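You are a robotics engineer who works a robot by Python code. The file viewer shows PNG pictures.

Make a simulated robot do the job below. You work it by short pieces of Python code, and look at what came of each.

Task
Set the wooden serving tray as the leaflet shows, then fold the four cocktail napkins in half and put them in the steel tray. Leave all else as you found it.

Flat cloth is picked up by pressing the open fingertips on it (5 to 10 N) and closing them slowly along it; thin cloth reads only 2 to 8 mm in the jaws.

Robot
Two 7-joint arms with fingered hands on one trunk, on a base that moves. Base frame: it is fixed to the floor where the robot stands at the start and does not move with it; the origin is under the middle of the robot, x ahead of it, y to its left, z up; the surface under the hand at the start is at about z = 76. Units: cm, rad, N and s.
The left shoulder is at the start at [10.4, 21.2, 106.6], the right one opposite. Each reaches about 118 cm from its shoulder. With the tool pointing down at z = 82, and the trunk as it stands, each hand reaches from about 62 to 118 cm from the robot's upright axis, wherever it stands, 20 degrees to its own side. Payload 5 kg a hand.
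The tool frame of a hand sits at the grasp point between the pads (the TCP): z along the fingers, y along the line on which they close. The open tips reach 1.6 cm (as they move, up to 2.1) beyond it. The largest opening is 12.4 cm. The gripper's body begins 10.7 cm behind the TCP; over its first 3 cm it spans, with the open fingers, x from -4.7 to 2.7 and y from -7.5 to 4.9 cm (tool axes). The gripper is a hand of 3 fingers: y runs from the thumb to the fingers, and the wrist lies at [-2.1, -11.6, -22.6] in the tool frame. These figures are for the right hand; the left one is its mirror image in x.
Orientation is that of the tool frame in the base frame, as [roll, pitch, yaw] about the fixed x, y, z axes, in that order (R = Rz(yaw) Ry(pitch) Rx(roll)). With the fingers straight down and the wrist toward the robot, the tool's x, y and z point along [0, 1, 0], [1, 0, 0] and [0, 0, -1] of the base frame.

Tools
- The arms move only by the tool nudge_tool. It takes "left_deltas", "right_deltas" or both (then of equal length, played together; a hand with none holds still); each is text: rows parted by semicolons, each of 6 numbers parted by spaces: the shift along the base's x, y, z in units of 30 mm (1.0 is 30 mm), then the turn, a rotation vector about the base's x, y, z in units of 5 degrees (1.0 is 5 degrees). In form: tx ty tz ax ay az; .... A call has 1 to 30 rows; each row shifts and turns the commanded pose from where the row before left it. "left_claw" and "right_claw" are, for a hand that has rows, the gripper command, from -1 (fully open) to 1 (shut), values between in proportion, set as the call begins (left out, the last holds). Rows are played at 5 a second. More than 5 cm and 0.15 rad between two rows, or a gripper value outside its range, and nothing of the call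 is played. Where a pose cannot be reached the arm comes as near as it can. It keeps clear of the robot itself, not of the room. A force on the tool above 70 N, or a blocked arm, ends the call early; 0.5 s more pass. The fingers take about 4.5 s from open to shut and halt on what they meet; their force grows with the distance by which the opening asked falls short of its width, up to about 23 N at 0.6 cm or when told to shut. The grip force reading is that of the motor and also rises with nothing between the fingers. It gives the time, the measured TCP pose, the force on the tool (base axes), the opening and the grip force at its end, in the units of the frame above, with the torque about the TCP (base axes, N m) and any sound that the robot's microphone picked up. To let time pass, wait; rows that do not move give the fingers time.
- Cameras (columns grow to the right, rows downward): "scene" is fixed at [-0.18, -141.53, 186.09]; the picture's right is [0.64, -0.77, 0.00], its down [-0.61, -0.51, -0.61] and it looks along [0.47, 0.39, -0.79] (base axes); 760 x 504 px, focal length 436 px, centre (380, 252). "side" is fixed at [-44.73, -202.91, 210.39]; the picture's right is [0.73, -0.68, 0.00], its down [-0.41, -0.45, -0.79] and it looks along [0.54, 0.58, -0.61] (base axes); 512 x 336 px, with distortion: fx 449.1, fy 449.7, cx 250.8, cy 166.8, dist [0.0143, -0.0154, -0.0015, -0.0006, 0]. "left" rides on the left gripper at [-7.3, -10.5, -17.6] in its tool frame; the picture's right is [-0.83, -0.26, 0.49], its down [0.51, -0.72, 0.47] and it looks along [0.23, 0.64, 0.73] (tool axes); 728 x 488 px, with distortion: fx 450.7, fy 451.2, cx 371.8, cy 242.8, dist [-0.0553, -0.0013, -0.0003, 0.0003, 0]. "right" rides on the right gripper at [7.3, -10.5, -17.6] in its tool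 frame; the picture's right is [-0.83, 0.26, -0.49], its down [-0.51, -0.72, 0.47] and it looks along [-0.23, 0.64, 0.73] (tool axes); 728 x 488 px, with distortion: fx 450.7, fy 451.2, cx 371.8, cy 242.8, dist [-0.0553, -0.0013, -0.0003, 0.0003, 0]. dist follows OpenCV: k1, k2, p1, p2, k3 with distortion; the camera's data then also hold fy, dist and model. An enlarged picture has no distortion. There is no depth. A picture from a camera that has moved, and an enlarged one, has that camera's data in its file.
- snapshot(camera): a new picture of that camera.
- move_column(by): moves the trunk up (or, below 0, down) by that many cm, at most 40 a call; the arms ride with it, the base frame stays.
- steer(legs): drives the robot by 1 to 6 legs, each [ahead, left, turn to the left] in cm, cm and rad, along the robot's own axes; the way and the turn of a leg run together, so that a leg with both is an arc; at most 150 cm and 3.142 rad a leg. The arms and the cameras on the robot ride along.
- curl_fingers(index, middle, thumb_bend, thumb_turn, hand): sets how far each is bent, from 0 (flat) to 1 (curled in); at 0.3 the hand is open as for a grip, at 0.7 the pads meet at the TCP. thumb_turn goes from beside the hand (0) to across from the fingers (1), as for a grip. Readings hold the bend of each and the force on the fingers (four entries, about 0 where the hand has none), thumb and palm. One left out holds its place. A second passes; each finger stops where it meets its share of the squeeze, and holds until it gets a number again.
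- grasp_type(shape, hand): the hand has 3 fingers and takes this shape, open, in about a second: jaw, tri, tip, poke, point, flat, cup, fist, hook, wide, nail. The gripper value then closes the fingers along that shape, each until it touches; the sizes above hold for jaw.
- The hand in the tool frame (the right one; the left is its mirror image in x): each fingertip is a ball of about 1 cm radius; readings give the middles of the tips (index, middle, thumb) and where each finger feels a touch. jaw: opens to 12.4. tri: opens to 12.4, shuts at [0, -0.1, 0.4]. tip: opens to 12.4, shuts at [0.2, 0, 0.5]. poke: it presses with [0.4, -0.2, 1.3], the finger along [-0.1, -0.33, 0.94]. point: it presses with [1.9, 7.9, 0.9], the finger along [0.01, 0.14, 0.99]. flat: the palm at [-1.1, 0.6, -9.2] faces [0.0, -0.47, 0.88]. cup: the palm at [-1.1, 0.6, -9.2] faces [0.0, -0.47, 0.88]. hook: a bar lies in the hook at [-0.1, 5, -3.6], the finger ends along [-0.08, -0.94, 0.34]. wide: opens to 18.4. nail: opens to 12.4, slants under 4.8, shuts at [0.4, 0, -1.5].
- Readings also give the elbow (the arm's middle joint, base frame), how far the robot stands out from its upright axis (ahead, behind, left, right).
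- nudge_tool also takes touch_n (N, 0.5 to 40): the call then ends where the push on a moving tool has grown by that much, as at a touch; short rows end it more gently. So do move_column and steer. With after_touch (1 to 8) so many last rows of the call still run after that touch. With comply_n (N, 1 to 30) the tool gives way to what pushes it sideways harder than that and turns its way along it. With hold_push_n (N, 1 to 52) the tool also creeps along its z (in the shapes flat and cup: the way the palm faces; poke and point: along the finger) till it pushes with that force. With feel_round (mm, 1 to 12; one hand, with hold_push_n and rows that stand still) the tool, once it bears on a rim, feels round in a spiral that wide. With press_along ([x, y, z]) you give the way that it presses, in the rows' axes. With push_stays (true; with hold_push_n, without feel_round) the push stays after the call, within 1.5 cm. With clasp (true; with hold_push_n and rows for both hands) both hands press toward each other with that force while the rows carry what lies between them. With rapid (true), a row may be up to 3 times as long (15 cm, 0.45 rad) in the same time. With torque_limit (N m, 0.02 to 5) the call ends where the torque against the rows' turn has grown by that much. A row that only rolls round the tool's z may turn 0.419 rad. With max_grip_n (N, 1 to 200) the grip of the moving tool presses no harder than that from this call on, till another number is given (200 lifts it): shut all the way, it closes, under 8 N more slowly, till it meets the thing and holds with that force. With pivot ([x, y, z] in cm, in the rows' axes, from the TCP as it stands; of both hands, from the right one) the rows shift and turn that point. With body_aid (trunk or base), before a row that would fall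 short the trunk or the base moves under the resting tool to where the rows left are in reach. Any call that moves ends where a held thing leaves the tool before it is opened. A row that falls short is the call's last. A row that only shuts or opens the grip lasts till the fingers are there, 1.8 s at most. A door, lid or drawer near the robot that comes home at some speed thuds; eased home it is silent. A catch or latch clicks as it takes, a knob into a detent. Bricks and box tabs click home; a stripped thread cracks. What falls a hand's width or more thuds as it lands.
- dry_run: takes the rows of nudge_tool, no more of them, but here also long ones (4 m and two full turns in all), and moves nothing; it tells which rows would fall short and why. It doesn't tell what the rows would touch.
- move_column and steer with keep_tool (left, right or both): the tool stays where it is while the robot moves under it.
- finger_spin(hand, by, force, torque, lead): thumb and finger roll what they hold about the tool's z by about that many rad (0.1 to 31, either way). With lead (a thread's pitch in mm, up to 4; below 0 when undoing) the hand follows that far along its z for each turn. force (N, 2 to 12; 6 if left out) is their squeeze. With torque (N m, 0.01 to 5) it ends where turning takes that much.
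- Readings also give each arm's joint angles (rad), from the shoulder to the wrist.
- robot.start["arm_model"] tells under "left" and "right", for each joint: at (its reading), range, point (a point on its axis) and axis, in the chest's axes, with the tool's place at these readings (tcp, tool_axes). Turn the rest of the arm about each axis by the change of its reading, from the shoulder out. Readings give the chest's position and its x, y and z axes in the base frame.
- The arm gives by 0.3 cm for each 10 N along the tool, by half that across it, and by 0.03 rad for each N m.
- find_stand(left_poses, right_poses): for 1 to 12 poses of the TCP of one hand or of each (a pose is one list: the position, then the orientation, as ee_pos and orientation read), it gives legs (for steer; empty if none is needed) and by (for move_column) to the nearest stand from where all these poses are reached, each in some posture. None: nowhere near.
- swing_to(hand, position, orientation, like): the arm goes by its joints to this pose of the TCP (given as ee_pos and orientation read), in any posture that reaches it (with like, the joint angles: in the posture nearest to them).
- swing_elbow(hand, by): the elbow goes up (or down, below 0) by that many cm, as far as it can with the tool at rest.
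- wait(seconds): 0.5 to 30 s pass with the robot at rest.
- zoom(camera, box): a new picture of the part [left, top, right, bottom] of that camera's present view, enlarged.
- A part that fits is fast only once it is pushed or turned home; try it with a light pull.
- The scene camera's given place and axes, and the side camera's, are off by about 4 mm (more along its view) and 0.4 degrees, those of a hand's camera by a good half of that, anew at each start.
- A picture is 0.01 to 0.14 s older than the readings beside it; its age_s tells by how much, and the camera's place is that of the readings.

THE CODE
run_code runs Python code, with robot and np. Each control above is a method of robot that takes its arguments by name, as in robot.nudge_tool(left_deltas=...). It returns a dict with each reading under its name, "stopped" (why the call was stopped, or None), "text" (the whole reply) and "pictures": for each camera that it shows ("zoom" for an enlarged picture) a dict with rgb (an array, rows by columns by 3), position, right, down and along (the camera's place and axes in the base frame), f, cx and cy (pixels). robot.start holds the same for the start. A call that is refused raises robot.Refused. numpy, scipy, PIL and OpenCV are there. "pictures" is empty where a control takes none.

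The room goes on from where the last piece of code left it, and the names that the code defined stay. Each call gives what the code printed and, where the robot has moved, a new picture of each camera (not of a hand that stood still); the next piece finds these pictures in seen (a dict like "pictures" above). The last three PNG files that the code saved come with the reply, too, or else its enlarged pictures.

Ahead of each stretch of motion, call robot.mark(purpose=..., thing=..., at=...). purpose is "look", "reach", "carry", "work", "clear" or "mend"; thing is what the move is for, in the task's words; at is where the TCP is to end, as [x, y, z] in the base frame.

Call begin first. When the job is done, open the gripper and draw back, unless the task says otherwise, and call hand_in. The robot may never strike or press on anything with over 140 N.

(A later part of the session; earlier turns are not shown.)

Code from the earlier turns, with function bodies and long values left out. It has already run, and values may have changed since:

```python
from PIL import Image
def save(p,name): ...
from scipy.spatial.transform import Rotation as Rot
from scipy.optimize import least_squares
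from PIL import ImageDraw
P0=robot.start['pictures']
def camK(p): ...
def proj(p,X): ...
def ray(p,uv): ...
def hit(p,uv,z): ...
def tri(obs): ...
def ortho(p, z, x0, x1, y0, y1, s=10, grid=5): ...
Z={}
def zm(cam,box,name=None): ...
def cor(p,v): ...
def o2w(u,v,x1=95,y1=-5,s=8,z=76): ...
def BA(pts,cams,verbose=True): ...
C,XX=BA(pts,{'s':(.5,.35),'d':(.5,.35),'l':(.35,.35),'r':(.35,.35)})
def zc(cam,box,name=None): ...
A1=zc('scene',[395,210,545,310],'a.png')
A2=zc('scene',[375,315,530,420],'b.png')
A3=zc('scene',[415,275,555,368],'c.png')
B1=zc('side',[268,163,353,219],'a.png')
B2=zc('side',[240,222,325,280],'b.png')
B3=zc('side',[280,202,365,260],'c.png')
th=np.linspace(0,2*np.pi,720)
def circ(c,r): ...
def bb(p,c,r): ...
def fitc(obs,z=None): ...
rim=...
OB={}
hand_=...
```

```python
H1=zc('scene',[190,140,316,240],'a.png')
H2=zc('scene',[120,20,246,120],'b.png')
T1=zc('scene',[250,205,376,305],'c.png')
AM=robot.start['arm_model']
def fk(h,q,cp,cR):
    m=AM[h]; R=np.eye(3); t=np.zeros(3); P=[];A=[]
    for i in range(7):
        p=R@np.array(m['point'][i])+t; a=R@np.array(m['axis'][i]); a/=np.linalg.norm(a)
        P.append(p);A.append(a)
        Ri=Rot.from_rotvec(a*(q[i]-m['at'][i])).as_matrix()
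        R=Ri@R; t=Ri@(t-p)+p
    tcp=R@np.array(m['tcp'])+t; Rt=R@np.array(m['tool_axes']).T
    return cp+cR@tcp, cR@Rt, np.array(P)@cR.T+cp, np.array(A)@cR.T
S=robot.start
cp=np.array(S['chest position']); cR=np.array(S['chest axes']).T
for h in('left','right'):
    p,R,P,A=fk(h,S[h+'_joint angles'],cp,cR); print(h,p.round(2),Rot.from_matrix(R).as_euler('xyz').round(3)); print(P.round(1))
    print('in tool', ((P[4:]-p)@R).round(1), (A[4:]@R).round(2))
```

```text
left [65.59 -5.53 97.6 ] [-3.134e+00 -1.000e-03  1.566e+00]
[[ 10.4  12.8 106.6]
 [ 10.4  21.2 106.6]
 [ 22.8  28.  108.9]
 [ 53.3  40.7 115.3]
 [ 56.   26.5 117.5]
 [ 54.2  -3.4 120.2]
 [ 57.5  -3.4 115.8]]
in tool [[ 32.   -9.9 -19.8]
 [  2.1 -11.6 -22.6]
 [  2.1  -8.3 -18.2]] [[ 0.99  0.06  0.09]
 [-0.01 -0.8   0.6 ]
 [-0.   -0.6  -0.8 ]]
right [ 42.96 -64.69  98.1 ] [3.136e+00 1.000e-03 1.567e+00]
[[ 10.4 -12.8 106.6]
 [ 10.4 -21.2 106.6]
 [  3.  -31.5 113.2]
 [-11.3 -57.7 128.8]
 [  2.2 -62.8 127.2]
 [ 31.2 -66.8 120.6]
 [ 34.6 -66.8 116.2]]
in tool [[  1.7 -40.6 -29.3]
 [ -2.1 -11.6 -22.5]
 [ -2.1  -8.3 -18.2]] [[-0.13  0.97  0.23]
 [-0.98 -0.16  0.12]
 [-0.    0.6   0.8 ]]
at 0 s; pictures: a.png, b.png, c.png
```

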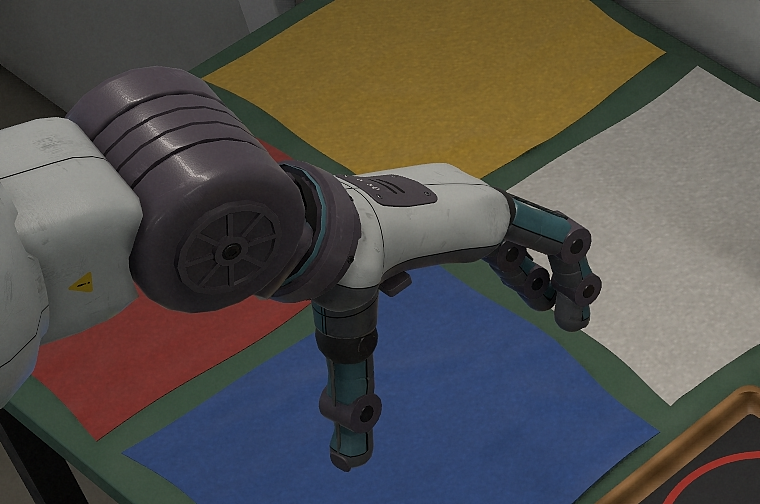

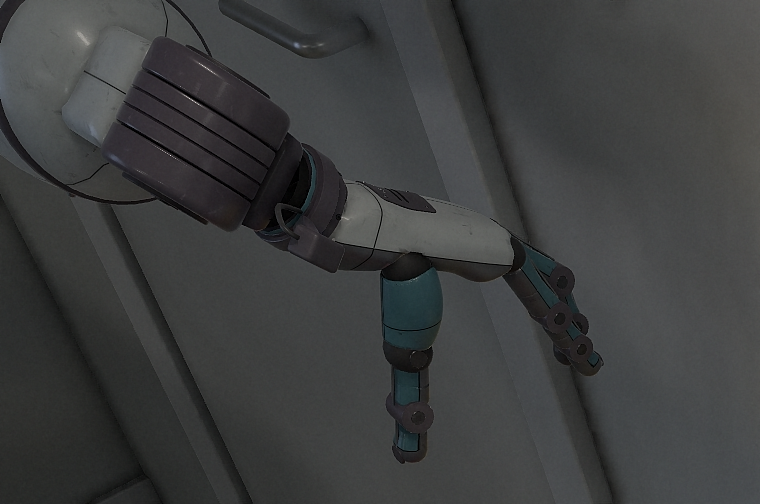

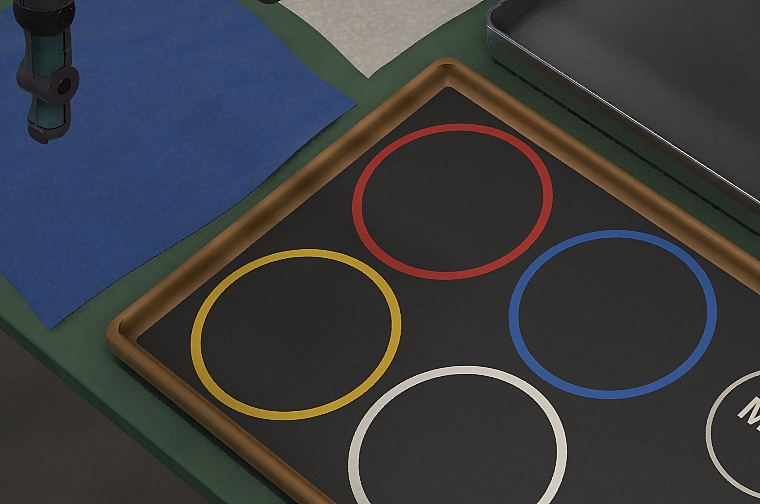

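```python
def Rof(o): return Rot.from_euler('xyz',o).as_matrix()
def hitplane(p,uv,p0,n):
    c,v=ray(p,uv); v=v[0]; return c+v*((p0-c)@n)/(v@n)
pr=np.array(S['right_ee_pos']); Rr=Rof(S['right_orientation'])
pl=np.array(S['left_ee_pos']); Rl=Rof(S['left_orientation'])
for n,uv,x in [('midPIP',(577,244),-2.7),('midDIP',(589,290),-2.7),('midtip',(572,318),-1.6),('midMCP',(515,210),-2.7),('thumbIP',(367,412),-1.2),('thumbtip',(348,455),0),('wrist',(231,252),-7.5),('idxPIP?',(511,254),-.2),('idxDIP?',(538,283),-.2)]:
    print(n,((hitplane(H1,uv,pr+Rr[:,0]*x,Rr[:,0])-pr)@Rr).round(1))
for n,uv,x in [('idxPIP',(558,317),-2),('idxDIP',(581,349),-2),('idxtip',(590,363),-.8),('midPIP',(562,279),.4),('thumbIP',(419,417),-1.2),('thumbtip',(408,450),0),('cam',(320,250),-7.3)]:
    print('L',n,((hitplane(H2,uv,pl+Rl[:,0]*x,Rl[:,0])-pl)@Rl).round(1))
print('tips proj R',proj(H1,pr+np.array(S['right_fingertips'])@Rr.T).round())
print('tips proj L',proj(H2,pl+np.array(S['left_fingertips'])@Rl.T).round())
print('tray floor corners',hit(T1,[(449,87),(137,341)],76.9).round(2))
st=cor(Z['s_tray'],C['s']); dt=cor(Z['d_tray'],C['d'])
for n,a,b in [('wFL',(308,121),(211,79)),('wNL',(141,254),(66,155)),('wNR',(405,466),(248,307)),('wFR',(566,292),(401,210)),('sNL',(329,99),(231,63)),('sFL',(416,28),(308,20)),('sNR',(511,218),(364,153)),('sFR',(595,134),(445,103))]:
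    X,r=tri([(st,a),(dt,b)]); print(n,X.round(2),r)
print('table/wall line',hit(A1,[(365,148),(480,217),(600,290),(750,374)],76.35).round(2))
print('jug',fitc([(A1,(231,100,327,186))],z=79.3))
```

```text
midPIP [-2.7  7.4 -5.2]
midDIP [-2.7  7.5 -1.6]
midtip [-1.6  6.7  0.7]
midMCP [ -2.7   4.2 -10. ]
thumbIP [-1.2 -6.6 -2.7]
thumbtip [ 0.  -8.   0.5]
wrist [ -7.5 -12.9 -22.9]
idxPIP? [-0.2  4.8 -4.8]
idxDIP? [-0.2  6.  -1.7]
L idxPIP [-2.   5.2 -4.7]
L idxDIP [-2.   6.2 -1.8]
L idxtip [-0.8  7.2  0.2]
L midPIP [ 0.4  7.7 -5.6]
L thumbIP [-1.2 -6.6 -2.4]
L thumbtip [-0.  -7.6  0.1]
L cam [ -7.3 -11.3 -18.6]
tips proj R [[546. 289.]
 [577. 310.]
 [358. 443.]]
tips proj L [[590. 366.]
 [572. 355.]
 [414. 448.]]
tray floor corners [[ 62.72 -64.69  76.9 ]
 [ 35.72 -64.5   76.9 ]]
wFL [ 63.3  -64.06  78.04] [array([-0.6,  0.1]), array([ 0.5, -0.1])]
wNL [ 34.77 -64.18  78.62] [array([ 0.7, -0. ]), array([-0.6, -0.1])]
wNR [  34.3  -106.51   78.9 ] [array([-1.1,  0.3]), array([ 0.9, -0.2])]
wFR [  63.49 -106.28   77.6 ] [array([-0.3,  0.2]), array([ 0.3, -0.2])]
sNL [ 67.02 -64.67  79.68] [array([-0., -0.]), array([ 0.1, -0. ])]
sFL [ 83.82 -65.24  80.56] [array([-1.4,  0.7]), array([ 1.2, -0.5])]
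sNR [ 66.59 -95.57  79.9 ] [array([-0.2,  0.1]), array([ 0.2, -0.1])]
sFR [ 84.49 -95.46  79.64] [array([-0.1,  0. ]), array([ 0.1, -0.1])]
table/wall line [[  86.9  -104.8    76.35]
 [  86.77 -113.47   76.35]
 [  86.56 -122.11   76.35]
 [  86.8  -132.06   76.35]]
jug (array([  81.47512058, -101.36367981,   79.3       ,    3.19942758]), array([-3. ,  4. ,  3. , -3.8, -0. ]))
at 0 s; pictures: none, as the robot has not moved
```

```python
RD=np.array([[0,1,0],[1,0,0],[0,0,-1.]]).T
def Rz(d): return Rot.from_euler('z',d,degrees=True).as_matrix()
def Rt(phi,pitch=0,roll=0):
    # phi: azimuth thumb->fingers; pitch>0: tool z leans toward the fingers' side; roll>0: tool z leans to tool +x
    return Rz(phi)@RD@Rot.from_euler('x',-pitch,degrees=True).as_matrix()@Rot.from_euler('y',roll,degrees=True).as_matrix()
def eul(R): return Rot.from_matrix(R).as_euler('xyz')
print(Rt(0,30)[:,2],Rt(0,0,30)[:,2])
def rodr(a,t):
    K=np.array([[0,-a[2],a[1]],[a[2],0,-a[0]],[-a[1],a[0],0]]); return np.eye(3)+np.sin(t)*K+(1-np.cos(t))*K@K
AMn={h:dict(P=np.array(AM[h]['point']),A=np.array(AM[h]['axis'])/np.linalg.norm(AM[h]['axis'],axis=1,keepdims=True),at=np.array(AM[h]['at']),lo=np.array(AM[h]['range'])[:,0],hi=np.array(AM[h]['range'])[:,1]) for h in AM}
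def fk(h,q,cp,cR):
    m=AMn[h]; R=np.eye(3); t=np.zeros(3); P=np.zeros((7,3));A=np.zeros((7,3))
    for i in range(7):
        p=R@m['P'][i]+t; a=R@m['A'][i]; P[i]=p;A[i]=a
        Ri=rodr(a,q[i]-m['at'][i]); R=Ri@R; t=Ri@(t-p)+p
    tcp=R@np.array(AM[h]['tcp'])+t; Rt_=R@np.array(AM[h]['tool_axes']).T
    return cp+cR@tcp, cR@Rt_, P@cR.T+cp, A@cR.T
def ik(h,p,R,q0,cp,cR,it=60,ctr=0.0):
    m=AMn[h]; q=np.array(q0,float)
    for _ in range(it):
        pc,Rc,P,A=fk(h,q,cp,cR)
        e=np.r_[(p-pc)/30,Rot.from_matrix(R@Rc.T).as_rotvec()]
        if np.linalg.norm(e)<1e-3 and not ctr: break
        J=np.r_[np.cross(A,pc-P).T/30,A.T]
        free=np.ones(7)
        for k in range(3):
            Jf=J*free; Ji=Jf.T@np.linalg.inv(Jf@Jf.T+1e-3*np.eye(6)); dq=Ji@e
            if ctr:
                u=(q-(m['lo']+m['hi'])/2)/((m['hi']-m['lo'])/2); dq+=(np.eye(7)-Ji@Jf)@(-ctr*u**5*free)
            bad=((q<=m['lo']+.02)&(dq<0))|((q>=m['hi']-.02)&(dq>0))
            if not bad.any(): break
            free[bad]=0
        q=np.clip(q+dq*min(1,.3/np.abs(dq).max()),m['lo']+.02,m['hi']-.02)
    pc,Rc,P,A=fk(h,q,cp,cR)
    err=np.linalg.norm(np.r_[(p-pc)/30,Rot.from_matrix(R@Rc.T).as_rotvec()])
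    return q,err,min((q-m['lo']).min(),(m['hi']-q).min()),P
poses={'sw':((65.7,-117.1,78),Rt(45)),'sy':((38.9,-117,78),Rt(45)),'sr':((72.7,-131.4,78),Rt(45)),'ry':((42.4,-71.5,78.6),Rt(45)),'rr':((56,-71.7,78.6),Rt(45)),'rrB':((56,-71.7,78.6),Rt(-45)),'ryB':((42.4,-71.5,78.6),Rt(-45)),
'cw':((69.3,-100.7,80),Rt(91)),'cwp':((42.3,-85.3,81),Rt(0)),'cy':((79.2,-117.6,80),Rt(-10)),'cyp':((42.4,-71.5,81),Rt(143)),'cyp2':((42.4,-71.5,91),Rt(143)),'cb':((39.9,-128,80),Rt(-28)),'jug':((82,-101.2,80),Rt(-50,0,40)),'jugp':((56,-99,81),Rt(-42,0,40))}
qr=np.array(S['right_joint angles'])
for b in [(-15,-70),(-20,-60),(-20,-75),(-25,-75),(-20,-90)]:
    out=[]
    for k,(p,R) in poses.items():
        q,e,mg,P=ik('right',np.array(p),R,qr,cp+np.array([b[0],b[1],0]),cR,it=60,ctr=.5)
        out.append('%s:%s'%(k,'%.2f'%mg if e<.01 else 'X'))
    print(b,' '.join(out))
pl_=[list(p)+list(eul(R)) for k,(p,R) in poses.items() if k in('sw','sy','sr','ry','rr','cw','cwp','cy','cyp','cb','jug','jugp')]
print(robot.find_stand(right_poses=pl_)['text'])
```

```text
[ 0.5        0.        -0.8660254] [ 0.         0.5       -0.8660254]
(-15, -70) sw:0.80 sy:0.40 sr:0.64 ry:0.16 rr:0.13 rrB:X ryB:X cw:0.50 cwp:X cy:0.32 cyp:0.50 cyp2:0.42 cb:0.29 jug:X jugp:X
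(-20, -60) sw:0.69 sy:0.69 sr:X ry:0.25 rr:0.24 rrB:0.02 ryB:0.02 cw:0.37 cwp:0.13 cy:0.26 cyp:0.41 cyp2:0.32 cb:0.57 jug:0.30 jugp:0.02
(-20, -75) sw:0.80 sy:0.41 sr:0.65 ry:0.08 rr:0.02 rrB:X ryB:X cw:0.49 cwp:0.14 cy:0.20 cyp:0.47 cyp2:0.40 cb:0.30 jug:0.18 jugp:X
(-25, -75) sw:0.77 sy:0.52 sr:0.16 ry:0.06 rr:X rrB:X ryB:X cw:0.43 cwp:0.20 cy:0.10 cyp:0.43 cyp2:0.35 cb:0.41 jug:0.09 jugp:X
(-20, -90) sw:0.86 sy:0.23 sr:0.76 ry:X rr:X rrB:X ryB:X cw:0.58 cwp:X cy:0.08 cyp:0.51 cyp2:0.44 cb:0.13 jug:X jugp:X
legs: [[-7.5, -82.5, 0.0]]
by: 10.0
at 0 s; pictures: scene, side
```

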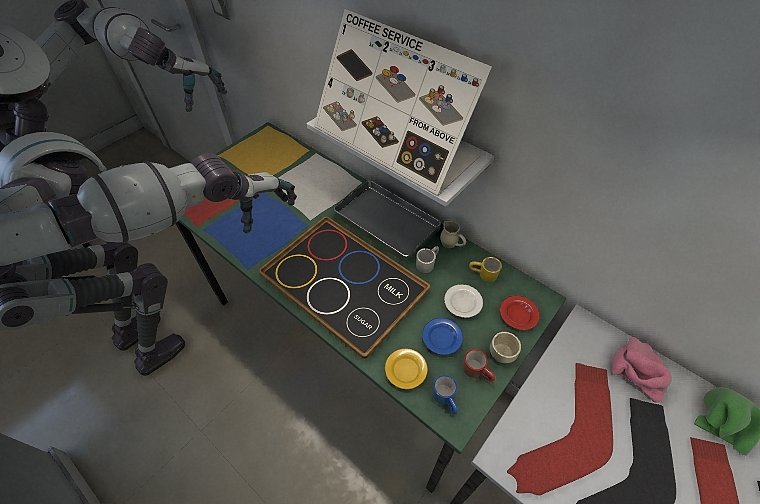

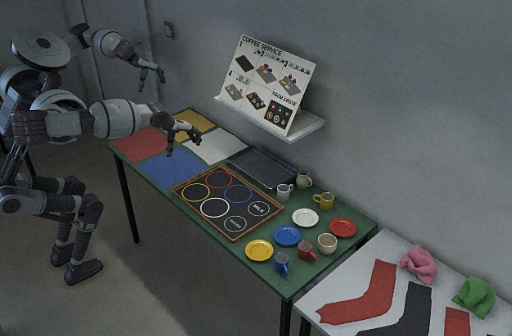

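```python
rng=np.random.default_rng(0)
def best(h,p,R,cp,cR,seeds):
    o=[]
    for s in seeds:
        q,e,mg,P=ik(h,np.array(p,float),R,s,cp,cR,it=50,ctr=.3)
        if e<.01: o.append((mg,q,P))
    return max(o,key=lambda t:t[0]) if o else None
seeds=[qr,np.array([1.5,1.0,-1.0,1.6,1.5,-1,0]),np.array([2.2,.8,-1.4,1.6,1.2,-1,1.]),np.array([1.2,.8,-.6,1.6,1.0,-1,1.])]
for b,dz,pit in [((-20,-70),0,37),((-20,-70),10,37),((-15,-70),10,20),((-15,-70),20,20)]:
    print(b,dz,pit)
    cR_=Rot.from_euler('y',pit,degrees=True).as_matrix()
    for k,(p,R) in poses.items():
        r=best('right',p,R,cp+np.array([b[0],b[1],dz]),cR_,seeds)
        print('  ',k,'X' if r is None else ('%.2f'%r[0],r[1].round(2).tolist(),r[2][3].round().tolist()))
```

```text
(-20, -70) 0 37
   sw ('0.84', [1.74, 1.04, -0.96, 1.3, 1.68, -1.17, -0.67], [15.0, -131.0, 96.0])
   sy ('0.50', [1.18, 1.69, -0.75, 2.02, 1.93, -0.76, -0.6], [-9.0, -139.0, 111.0])
   sr ('0.48', [1.94, 0.78, -0.84, 0.51, 1.6, -1.38, -1.18], [26.0, -123.0, 99.0])
   ry ('0.28', [1.78, 0.79, -1.21, 2.24, 1.0, -1.24, 0.6], [24.0, -123.0, 93.0])
   rr ('0.63', [1.8, 0.68, -1.15, 1.88, 1.1, -1.19, 0.34], [27.0, -119.0, 92.0])
   rrB ('0.25', [2.31, 0.41, -1.79, 1.83, 1.08, -1.75, 2.19], [36.0, -107.0, 110.0])
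   ryB ('0.20', [2.39, 0.42, -1.88, 2.15, 1.2, -1.81, 2.5], [35.0, -107.0, 113.0])
   cw ('0.46', [1.94, 0.69, -1.09, 1.01, 1.86, -1.55, -1.31], [28.0, -119.0, 98.0])
   cwp ('0.12', [-0.42, 2.24, 0.92, 2.39, 0.91, -1.15, 1.66], [19.0, -127.0, 120.0])
   cy ('0.91', [1.93, 0.84, -1.12, 1.13, 1.03, -1.1, 0.46], [24.0, -124.0, 98.0])
   cyp ('0.45', [1.99, 0.59, -1.34, 1.76, 2.04, -1.55, -1.32], [31.0, -115.0, 98.0])
   cyp2 ('0.38', [2.11, 0.58, -1.28, 1.75, 2.15, -1.63, -1.25], [32.0, -114.0, 103.0])
   cb ('0.38', [0.95, 1.87, -0.6, 2.13, 1.0, -0.87, 1.26], [-10.0, -138.0, 119.0])
   jug ('0.94', [1.65, 0.75, -0.9, 1.45, 0.52, -1.07, 1.74], [23.0, -122.0, 89.0])
   jugp ('0.33', [1.42, 1.21, -0.89, 2.19, 0.55, -1.12, 2.0], [6.0, -135.0, 94.0])
(-20, -70) 10 37
   sw ('0.94', [1.6, 1.0, -0.93, 1.24, 1.66, -1.06, -0.75], [15.0, -130.0, 102.0])
   sy ('0.55', [0.86, 1.62, -0.61, 1.96, 1.87, -0.62, -0.66], [-7.0, -139.0, 117.0])
   sr ('0.28', [1.88, 0.68, -0.75, 0.31, 1.55, -1.31, -1.35], [28.0, -119.0, 106.0])
   ry ('0.33', [1.54, 0.77, -1.16, 2.18, 0.82, -1.19, 0.52], [20.0, -122.0, 95.0])
   rr ('0.68', [1.61, 0.65, -1.12, 1.83, 0.96, -1.12, 0.28], [24.0, -117.0, 95.0])
   rrB ('0.26', [2.1, 0.41, -1.76, 1.78, 0.89, -1.75, 2.19], [35.0, -107.0, 111.0])
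   ryB ('0.17', [2.16, 0.42, -1.88, 2.1, 0.98, -1.84, 2.5], [35.0, -107.0, 113.0])
   cw ('0.52', [1.82, 0.66, -1.05, 0.95, 1.79, -1.48, -1.4], [28.0, -118.0, 103.0])
   cwp ('0.17', [1.55, 0.96, -1.17, 2.34, 0.58, -1.5, 1.26], [15.0, -129.0, 99.0])
   cy ('1.04', [1.82, 0.81, -1.14, 1.08, 0.99, -0.97, 0.47], [24.0, -124.0, 104.0])
   cyp ('0.52', [1.87, 0.59, -1.38, 1.72, 1.92, -1.49, -1.41], [30.0, -115.0, 103.0])
   cyp2 ('0.45', [1.99, 0.59, -1.34, 1.76, 2.04, -1.55, -1.32], [31.0, -115.0, 108.0])
   cb ('0.43', [0.81, 1.75, -0.63, 2.09, 0.77, -0.82, 1.39], [-8.0, -139.0, 123.0])
   jug ('1.05', [1.5, 0.69, -0.83, 1.38, 0.4, -0.96, 1.73], [21.0, -119.0, 93.0])
   jugp ('0.40', [1.13, 1.11, -0.75, 2.11, 0.37, -1.03, 1.99], [4.0, -133.0, 97.0])
(-15, -70) 10 20
   sw ('1.04', [1.28, 1.13, -1.02, 1.42, 1.72, -0.96, -0.7], [15.0, -133.0, 105.0])
   sy ('0.45', [0.84, 1.72, -0.98, 2.06, 1.92, -0.51, -0.72], [-5.0, -139.0, 122.0])
   sr ('0.74', [1.38, 0.91, -0.81, 0.78, 1.7, -1.24, -1.14], [24.0, -127.0, 103.0])
   ry ('0.21', [1.16, 0.79, -1.14, 2.3, 0.74, -1.24, 0.58], [23.0, -123.0, 93.0])
   rr ('0.54', [1.24, 0.69, -1.08, 1.97, 0.89, -1.16, 0.35], [27.0, -119.0, 94.0])
   rrB ('0.25', [1.85, 0.42, -1.84, 1.91, 0.94, -1.75, 2.33], [41.0, -107.0, 113.0])
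   ryB ('0.16', [1.9, 0.39, -1.95, 2.2, 1.02, -1.84, 2.65], [41.0, -106.0, 115.0])
   cw ('0.59', [1.46, 0.79, -1.07, 1.19, 1.84, -1.41, -1.31], [29.0, -123.0, 103.0])
   cwp ('0.06', [1.21, 1.0, -1.2, 2.46, 0.53, -1.54, 1.32], [18.0, -130.0, 100.0])
   cy ('1.05', [1.51, 0.94, -1.23, 1.29, 0.99, -0.95, 0.61], [24.0, -128.0, 106.0])
   cyp ('0.58', [1.56, 0.64, -1.41, 1.87, 1.9, -1.43, -1.33], [34.0, -117.0, 103.0])
   cyp2 ('0.52', [1.69, 0.64, -1.37, 1.91, 2.03, -1.48, -1.25], [35.0, -117.0, 109.0])
   cb ('0.34', [0.69, 1.84, -0.89, 2.18, 0.67, -0.76, 1.5], [-6.0, -138.0, 127.0])
   jug ('0.96', [1.13, 0.78, -0.83, 1.55, 0.38, -1.0, 1.82], [23.0, -123.0, 93.0])
   jugp ('0.29', [0.81, 1.22, -0.82, 2.23, 0.3, -1.02, 2.13], [6.0, -135.0, 101.0])
(-15, -70) 20 20
   sw ('1.12', [1.14, 1.05, -0.97, 1.31, 1.71, -0.88, -0.81], [16.0, -131.0, 110.0])
   sy ('0.56', [0.43, 1.6, -0.73, 1.95, 1.87, -0.4, -0.78], [-2.0, -139.0, 126.0])
   sr ('0.54', [1.31, 0.78, -0.71, 0.58, 1.64, -1.19, -1.31], [26.0, -123.0, 109.0])
   ry ('0.33', [0.96, 0.76, -1.13, 2.19, 0.59, -1.12, 0.49], [18.0, -122.0, 98.0])
   rr ('0.64', [1.1, 0.66, -1.09, 1.87, 0.78, -1.04, 0.28], [24.0, -118.0, 99.0])
   rrB ('0.22', [1.57, 0.42, -1.71, 1.81, 0.68, -1.78, 2.23], [38.0, -107.0, 111.0])
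   ryB ('0.08', [1.56, 0.43, -1.83, 2.09, 0.71, -1.93, 2.5], [37.0, -108.0, 111.0])
   cw ('0.65', [1.34, 0.72, -1.02, 1.08, 1.77, -1.36, -1.43], [28.0, -120.0, 108.0])
   cwp ('0.17', [0.91, 0.95, -1.1, 2.35, 0.3, -1.44, 1.25], [13.0, -128.0, 102.0])
   cy ('1.15', [1.4, 0.88, -1.23, 1.18, 0.93, -0.82, 0.62], [25.0, -126.0, 112.0])
   cyp ('0.62', [1.42, 0.61, -1.43, 1.78, 1.78, -1.38, -1.42], [32.0, -116.0, 108.0])
   cyp2 ('0.58', [1.56, 0.64, -1.41, 1.87, 1.9, -1.43, -1.33], [34.0, -117.0, 113.0])
   cb ('0.43', [0.49, 1.69, -0.84, 2.08, 0.44, -0.74, 1.64], [-2.0, -139.0, 131.0])
   jug ('1.07', [0.99, 0.67, -0.73, 1.42, 0.25, -0.88, 1.78], [21.0, -119.0, 97.0])
   jugp ('0.42', [0.33, 0.83, -0.32, 2.1, 0.19, -0.97, 1.72], [-1.0, -126.0, 94.0])
at 0 s; pictures: none, as the robot has not moved
```

```python
def bright(p,name,g=.55):
    a=(255*(np.asarray(p['rgb'])/255.)**g).astype(np.uint8); Image.fromarray(a).save(name)
q=zc('scene',[0,250,380,504]); bright(q,'a.png')
q=zc('side',[0,100,300,336]); bright(q,'b.png')
for z in(0,40,76,100): print(z,hit(P0['scene'],[(50,448),(0,433),(95,500)],z).round(0).tolist(), proj(P0['side'],hit(P0['scene'],(50,448),z)).round())
print(proj(P0['scene'],np.array([[-20,-70,0],[-50,-70,0],[-50,-100,0],[-20,-100,0]])).round(),proj(P0['side'],np.array([[-20,-70,0],[-50,-70,0],[-50,-100,0],[-20,-100,0]])).round())
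```

```text
0 [[-52.0, -12.0, 0.0], [-62.0, 9.0, 0.0], [-49.0, -43.0, 0.0]] [ -8. 330.]
40 [[-40.0, -40.0, 40.0], [-49.0, -23.0, 40.0], [-39.0, -65.0, 40.0]] [  9. 304.]
76 [[-31.0, -65.0, 76.0], [-37.0, -53.0, 76.0], [-29.0, -83.0, 76.0]] [ 29. 272.]
100 [[-24.0, -82.0, 100.0], [-29.0, -72.0, 100.0], [-23.0, -96.0, 100.0]] [ 47. 243.]
[[203. 484.]
 [132. 558.]
 [182. 630.]
 [254. 545.]] [[102. 368.]
 [ 41. 412.]
 [ 71. 467.]
 [134. 415.]]
at 0 s; pictures: a.png, b.png
```

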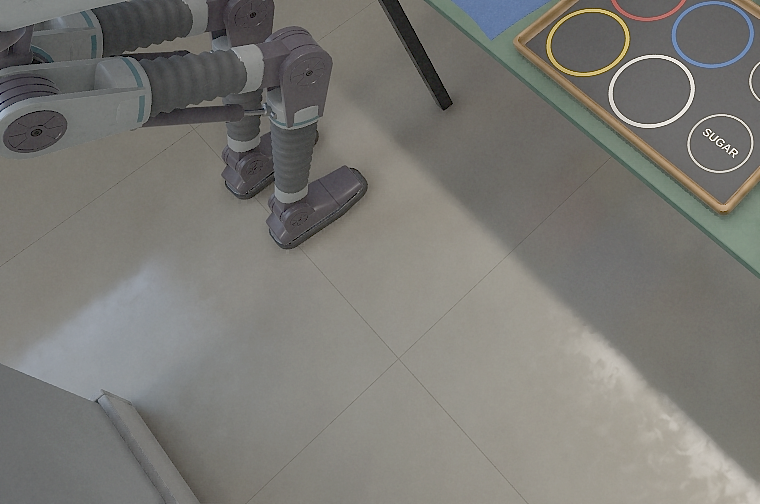

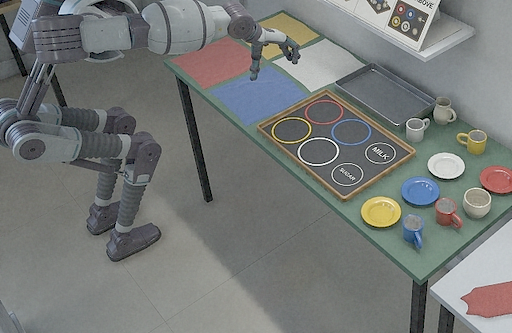

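```python
q=zc('scene',[0,250,380,504])
print(hit(q,[(131,403),(200,500)],0).round(1), hit(q,[(97,403),(170,500)],8).round(1))
# left hand: pure preview of reach
for b,dz,pit in [((-12,-70),15,37),((-14,-70),15,25)]:
    print(b,dz,pit)
    cR_=Rot.from_euler('y',pit,degrees=True).as_matrix()
    for k,(p,R) in poses.items():
        r=best('right',p,R,cp+np.array([b[0],b[1],dz]),cR_,seeds[1:3])
        print('  ',k,'X' if r is None else ('%.2f'%r[0],r[1].round(2).tolist(),r[2][3].round().tolist()))
```

```text
[[-48.3 -16.6   0. ]
 [-48.2 -43.5   0. ]] [[-50.5 -16.9   8. ]
 [-49.6 -43.5   8. ]]
(-12, -70) 15 37
   sw ('1.05', [1.46, 1.15, -0.98, 1.46, 1.71, -0.9, -0.72], [16.0, -134.0, 108.0])
   sy ('0.45', [1.22, 1.71, -1.18, 2.07, 1.9, -0.43, -0.76], [-2.0, -139.0, 125.0])
   sr ('0.81', [1.55, 0.93, -0.75, 0.86, 1.7, -1.19, -1.14], [24.0, -128.0, 105.0])
   ry ('0.20', [1.41, 0.81, -1.23, 2.31, 0.63, -1.17, 0.62], [24.0, -124.0, 97.0])
   rr ('0.51', [1.52, 0.72, -1.19, 2.0, 0.82, -1.08, 0.41], [28.0, -120.0, 98.0])
   rrB ('0.19', [2.01, 0.43, -1.79, 1.93, 0.82, -1.81, 2.33], [42.0, -108.0, 112.0])
   ryB ('0.08', [2.04, 0.4, -1.91, 2.21, 0.89, -1.93, 2.65], [43.0, -107.0, 112.0])
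   cw ('0.64', [1.65, 0.82, -1.03, 1.26, 1.8, -1.37, -1.32], [29.0, -124.0, 104.0])
   cwp ('0.04', [1.42, 1.02, -1.25, 2.47, 0.4, -1.51, 1.36], [19.0, -130.0, 102.0])
   cy ('1.09', [1.7, 0.97, -1.17, 1.35, 0.93, -0.92, 0.65], [25.0, -129.0, 108.0])
   cyp ('0.61', [1.77, 0.65, -1.41, 1.91, 1.82, -1.4, -1.32], [35.0, -117.0, 105.0])
   cyp2 ('0.55', [1.89, 0.66, -1.36, 1.97, 1.95, -1.46, -1.23], [36.0, -118.0, 110.0])
   cb ('0.33', [1.17, 1.8, -1.16, 2.18, 0.53, -0.75, 1.56], [-4.0, -139.0, 129.0])
   jug ('0.93', [1.28, 0.75, -0.71, 1.58, 0.3, -0.99, 1.8], [22.0, -122.0, 94.0])
   jugp ('0.28', [0.84, 1.16, -0.63, 2.23, 0.19, -1.0, 2.09], [5.0, -134.0, 101.0])
(-14, -70) 15 25
   sw ('1.10', [1.29, 1.12, -1.0, 1.4, 1.72, -0.91, -0.74], [16.0, -133.0, 108.0])
   sy ('0.48', [1.01, 1.68, -1.15, 2.03, 1.88, -0.45, -0.74], [-3.0, -139.0, 124.0])
   sr ('0.72', [1.39, 0.88, -0.76, 0.76, 1.69, -1.21, -1.18], [24.0, -127.0, 105.0])
   ry ('0.24', [1.23, 0.81, -1.25, 2.27, 0.65, -1.14, 0.61], [23.0, -123.0, 98.0])
   rr ('0.56', [1.34, 0.71, -1.21, 1.95, 0.84, -1.05, 0.4], [28.0, -120.0, 99.0])
   rrB ('0.22', [1.81, 0.42, -1.8, 1.89, 0.82, -1.78, 2.31], [41.0, -108.0, 112.0])
   ryB ('0.11', [1.83, 0.4, -1.91, 2.17, 0.88, -1.9, 2.62], [41.0, -107.0, 113.0])
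   cw ('0.63', [1.47, 0.78, -1.04, 1.19, 1.8, -1.38, -1.35], [29.0, -123.0, 105.0])
   cwp ('0.08', [1.25, 1.01, -1.28, 2.43, 0.41, -1.48, 1.36], [18.0, -130.0, 103.0])
   cy ('1.11', [1.53, 0.94, -1.22, 1.28, 0.95, -0.9, 0.63], [25.0, -128.0, 109.0])
   cyp ('0.61', [1.57, 0.63, -1.42, 1.86, 1.83, -1.4, -1.36], [34.0, -117.0, 105.0])
   cyp2 ('0.56', [1.71, 0.65, -1.39, 1.92, 1.96, -1.45, -1.27], [35.0, -117.0, 111.0])
   cb ('0.36', [1.0, 1.75, -1.17, 2.15, 0.56, -0.77, 1.51], [-5.0, -139.0, 127.0])
   jug ('0.99', [1.12, 0.74, -0.76, 1.53, 0.31, -0.96, 1.8], [22.0, -121.0, 95.0])
   jugp ('0.33', [0.7, 1.15, -0.69, 2.19, 0.2, -0.99, 2.09], [5.0, -134.0, 102.0])
at 0 s; pictures: 030_zoom.png
```

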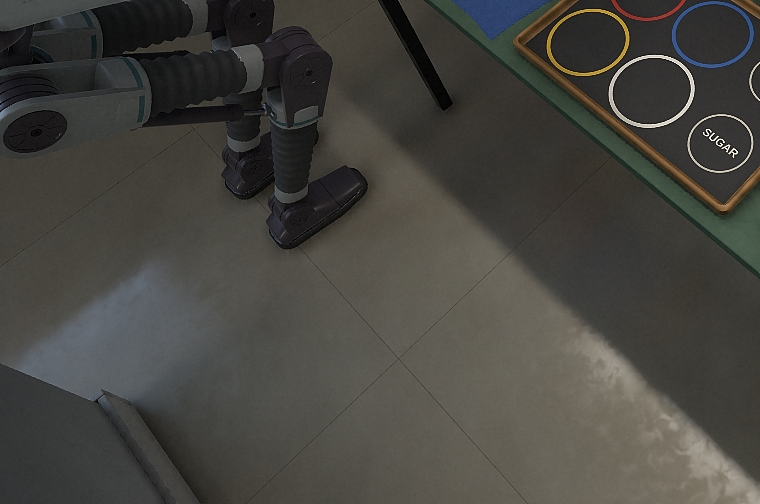

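```python
ST=dict(robot.start)
def upd(r,show=True):
    for k,v in r.items():
        if k not in('pictures','text'): ST[k]=v
    if show: brief(r)
    return r
def brief(r):
    s='t=%.1f stopped=%s'%(r.get('clock',0),r.get('stopped'))
    for h in('left','right'):
        if h+'_ee_pos' in r:
            s+='\n %s pos %s ori %s F %s w %.2f gf %.1f ff %s el %s'%(h,r[h+'_ee_pos'],r[h+'_orientation'],r.get(h+'_contact_force'),r[h+'_width'],r[h+'_finger_force'],r.get(h+'_finger forces'),r.get(h+'_elbow'))
    print(s)
robot.mark(purpose='reach',thing='white saucer',at=[43.0,-64.6,98.1])
r=upd(robot.move_column(by=15,keep_tool='both'),False); print(r['text'])
```

```text
clock: 2.9
left_ee_pos: [65.6, -5.53, 97.47]
left_orientation: [-3.133, -0.002, 1.566]
left_contact_force: [0.0, 0.2, -0.2]
left_wrist_torque: [-0.03, 0.0, -0.01]
left_width: 12.36
left_finger_force: 0.0
left_shape: jaw
left_bend: [0.3, 0.3, 0.3, 0.97]
left_finger forces: [0.0, 0.0, 0.0, 0.0, 0.0, 0.0]
left_fingertips: [[-0.79, 7.1, 0.47], [1.51, 7.19, 0.51], [-0.03, -7.16, 0.21]]
left_joint angles: [2.145, 0.494, -1.653, 2.089, 0.953, -1.524, 1.627]
left_elbow: [51.51, 40.71, 123.31]
right_ee_pos: [42.98, -64.67, 98.0]
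right_orientation: [3.136, 0.0, 1.567]
right_contact_force: [0.4, -0.3, -0.2]
right_wrist_torque: [0.04, 0.02, 0.04]
right_width: 12.36
right_finger_force: 0.0
right_shape: jaw
right_bend: [0.3, 0.3, 0.3, 0.97]
right_finger forces: [0.0, 0.1, 0.1, 0.0, 0.0, 0.1]
right_fingertips: [[0.92, 7.11, 0.39], [-1.59, 7.18, 0.47], [0.0, -7.16, 0.25]]
right_joint angles: [1.257, 2.189, -1.164, 2.121, 1.855, -0.436, -0.058]
right_elbow: [-8.1, -62.11, 140.29]
trunk travel left (down, up): [-40.4, 16.0]
robot x, y, heading: [-0.1, -0.45, -0.001]
stands out: [76.0, 27.0, 48.0, 74.0]
chest position: [6.04, 0.01, 121.89]
chest axes: [[0.8709, 0.0001, -0.4915], [-0.0001, 1.0, 0.0], [0.4915, 0.0001, 0.8709]]
at 3 s; pictures: scene, side
```

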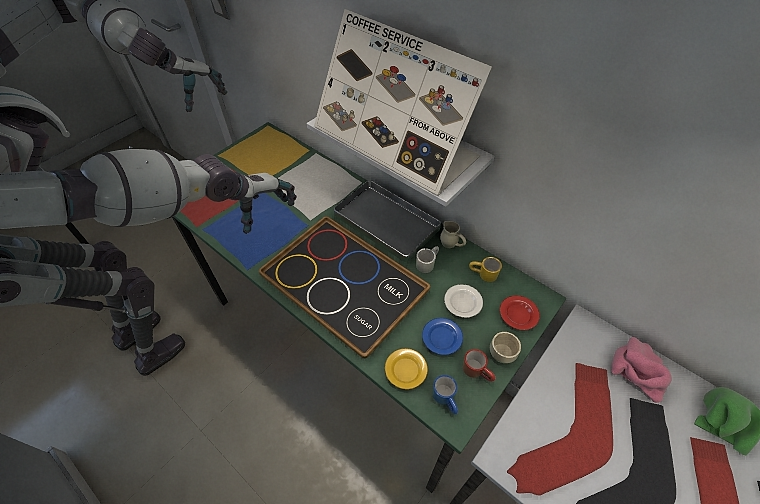

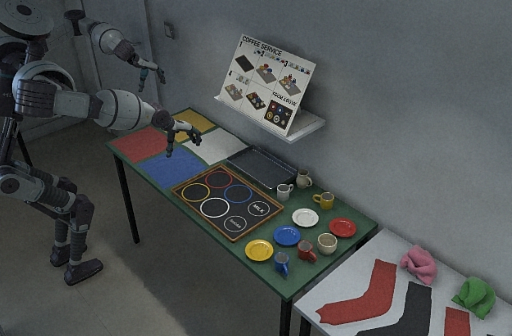

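```python
robot.mark(purpose='reach',thing='white saucer',at=[31,-131,98])
r=upd(robot.steer(legs=[[-12,-66.5,0]],keep_tool='left'),False); print(r['text'])
```

```text
clock: 17.2
left_ee_pos: [65.64, -6.24, 97.56]
left_orientation: [-3.133, -0.002, 1.571]
left_contact_force: [0.0, 0.4, 0.1]
left_wrist_torque: [-0.05, 0.02, -0.03]
left_width: 12.36
left_finger_force: 0.1
left_shape: jaw
left_bend: [0.3, 0.3, 0.3, 0.97]
left_finger forces: [0.0, 0.0, 0.2, 0.0, 0.0, 0.1]
left_fingertips: [[-0.79, 7.1, 0.47], [1.51, 7.19, 0.51], [-0.03, -7.16, 0.21]]
left_joint angles: [2.136, 1.342, -1.651, 1.511, 1.461, -0.916, 0.204]
left_elbow: [10.09, -0.6, 121.39]
right_ee_pos: [31.83, -132.1, 98.07]
right_orientation: [3.136, 0.002, 1.574]
right_contact_force: [0.1, -0.3, -0.3]
right_wrist_torque: [0.04, -0.03, 0.03]
right_width: 12.36
right_finger_force: 0.1
right_shape: jaw
right_bend: [0.3, 0.3, 0.3, 0.97]
right_finger forces: [0.1, 0.0, 0.0, 0.0, 0.1, 0.1]
right_fingertips: [[0.92, 7.11, 0.39], [-1.59, 7.18, 0.47], [0.0, -7.16, 0.25]]
right_joint angles: [1.255, 2.189, -1.164, 2.122, 1.854, -0.435, -0.056]
right_elbow: [-19.29, -129.8, 140.39]
trunk travel left (down, up): [-40.5, 15.9]
robot x, y, heading: [-11.51, -67.76, 0.007]
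stands out: [87.0, 27.0, 76.0, 74.0]
chest position: [-5.5, -67.64, 121.95]
chest axes: [[0.8711, 0.0052, -0.4911], [-0.0061, 1.0, -0.0001], [0.4911, 0.0031, 0.8711]]
at 17 s; pictures: scene, right, left, side
```

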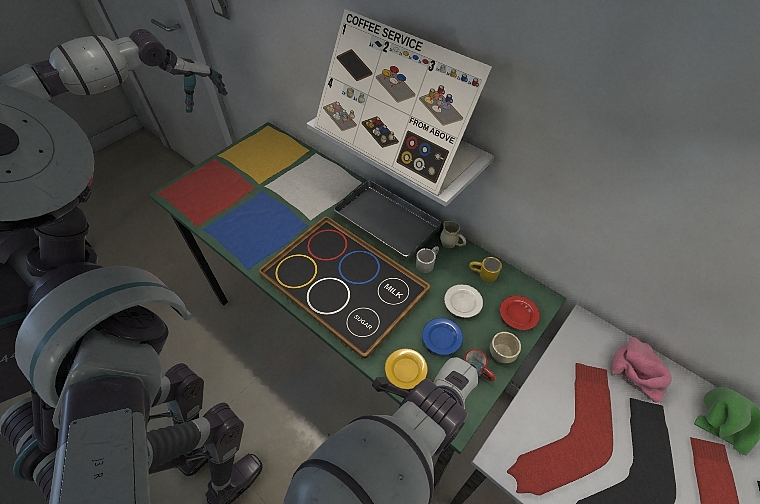

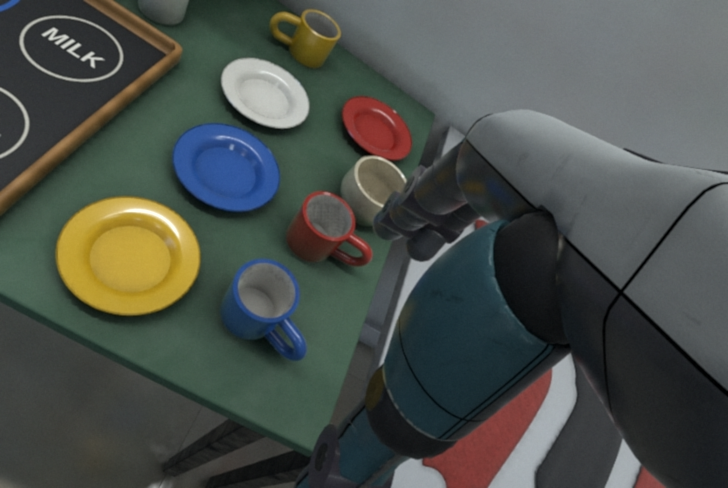

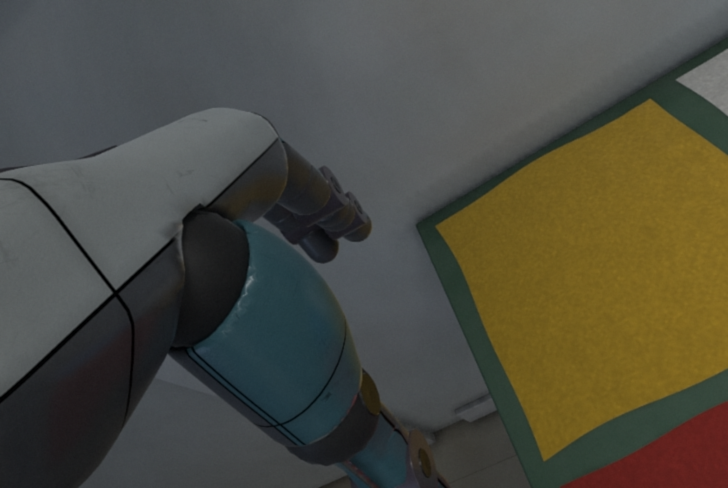

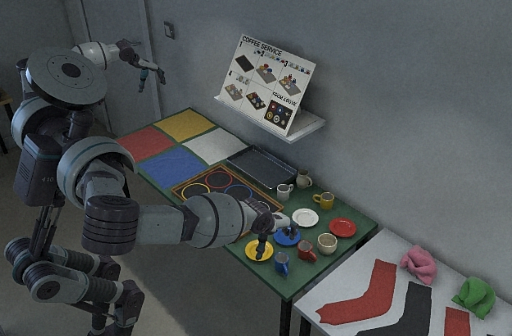

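```python
R1=seen['right']; R1pose=(np.array(ST['right_ee_pos']),Rof(ST['right_orientation']))
L1=seen['left']
NAP_s=zc('scene',[145,115,375,275],'c.png')
NAP_d=zc('side',[120,100,260,192])
def overlay(p,items,name,scale=1):
    I=Image.fromarray(np.asarray(p['rgb']).astype(np.uint8))
    if scale!=1: I=I.resize((I.width*scale,I.height*scale),Image.BICUBIC)
    D=ImageDraw.Draw(I)
    for X in items:
        X=np.asarray(X,float); uv=proj(p,X)*scale
        if X.ndim==1: D.ellipse([uv[0]-3,uv[1]-3,uv[0]+3,uv[1]+3],outline=(255,0,255))
        else:
            for u in uv[::4] if len(uv)>100 else uv: D.point(tuple(u),fill=(0,255,255))
    I.save(name)
items=[circ(x[:3],x[3]) for k,x in OB.items()]
R1z=robot.zoom(camera='right',box=[0,0,440,380])['pictures']['zoom']
overlay(R1z,items,'a.png',2)
save(R1z,'b.png')
```

```text
at 17 s; pictures: c.png, a.png, b.png
```

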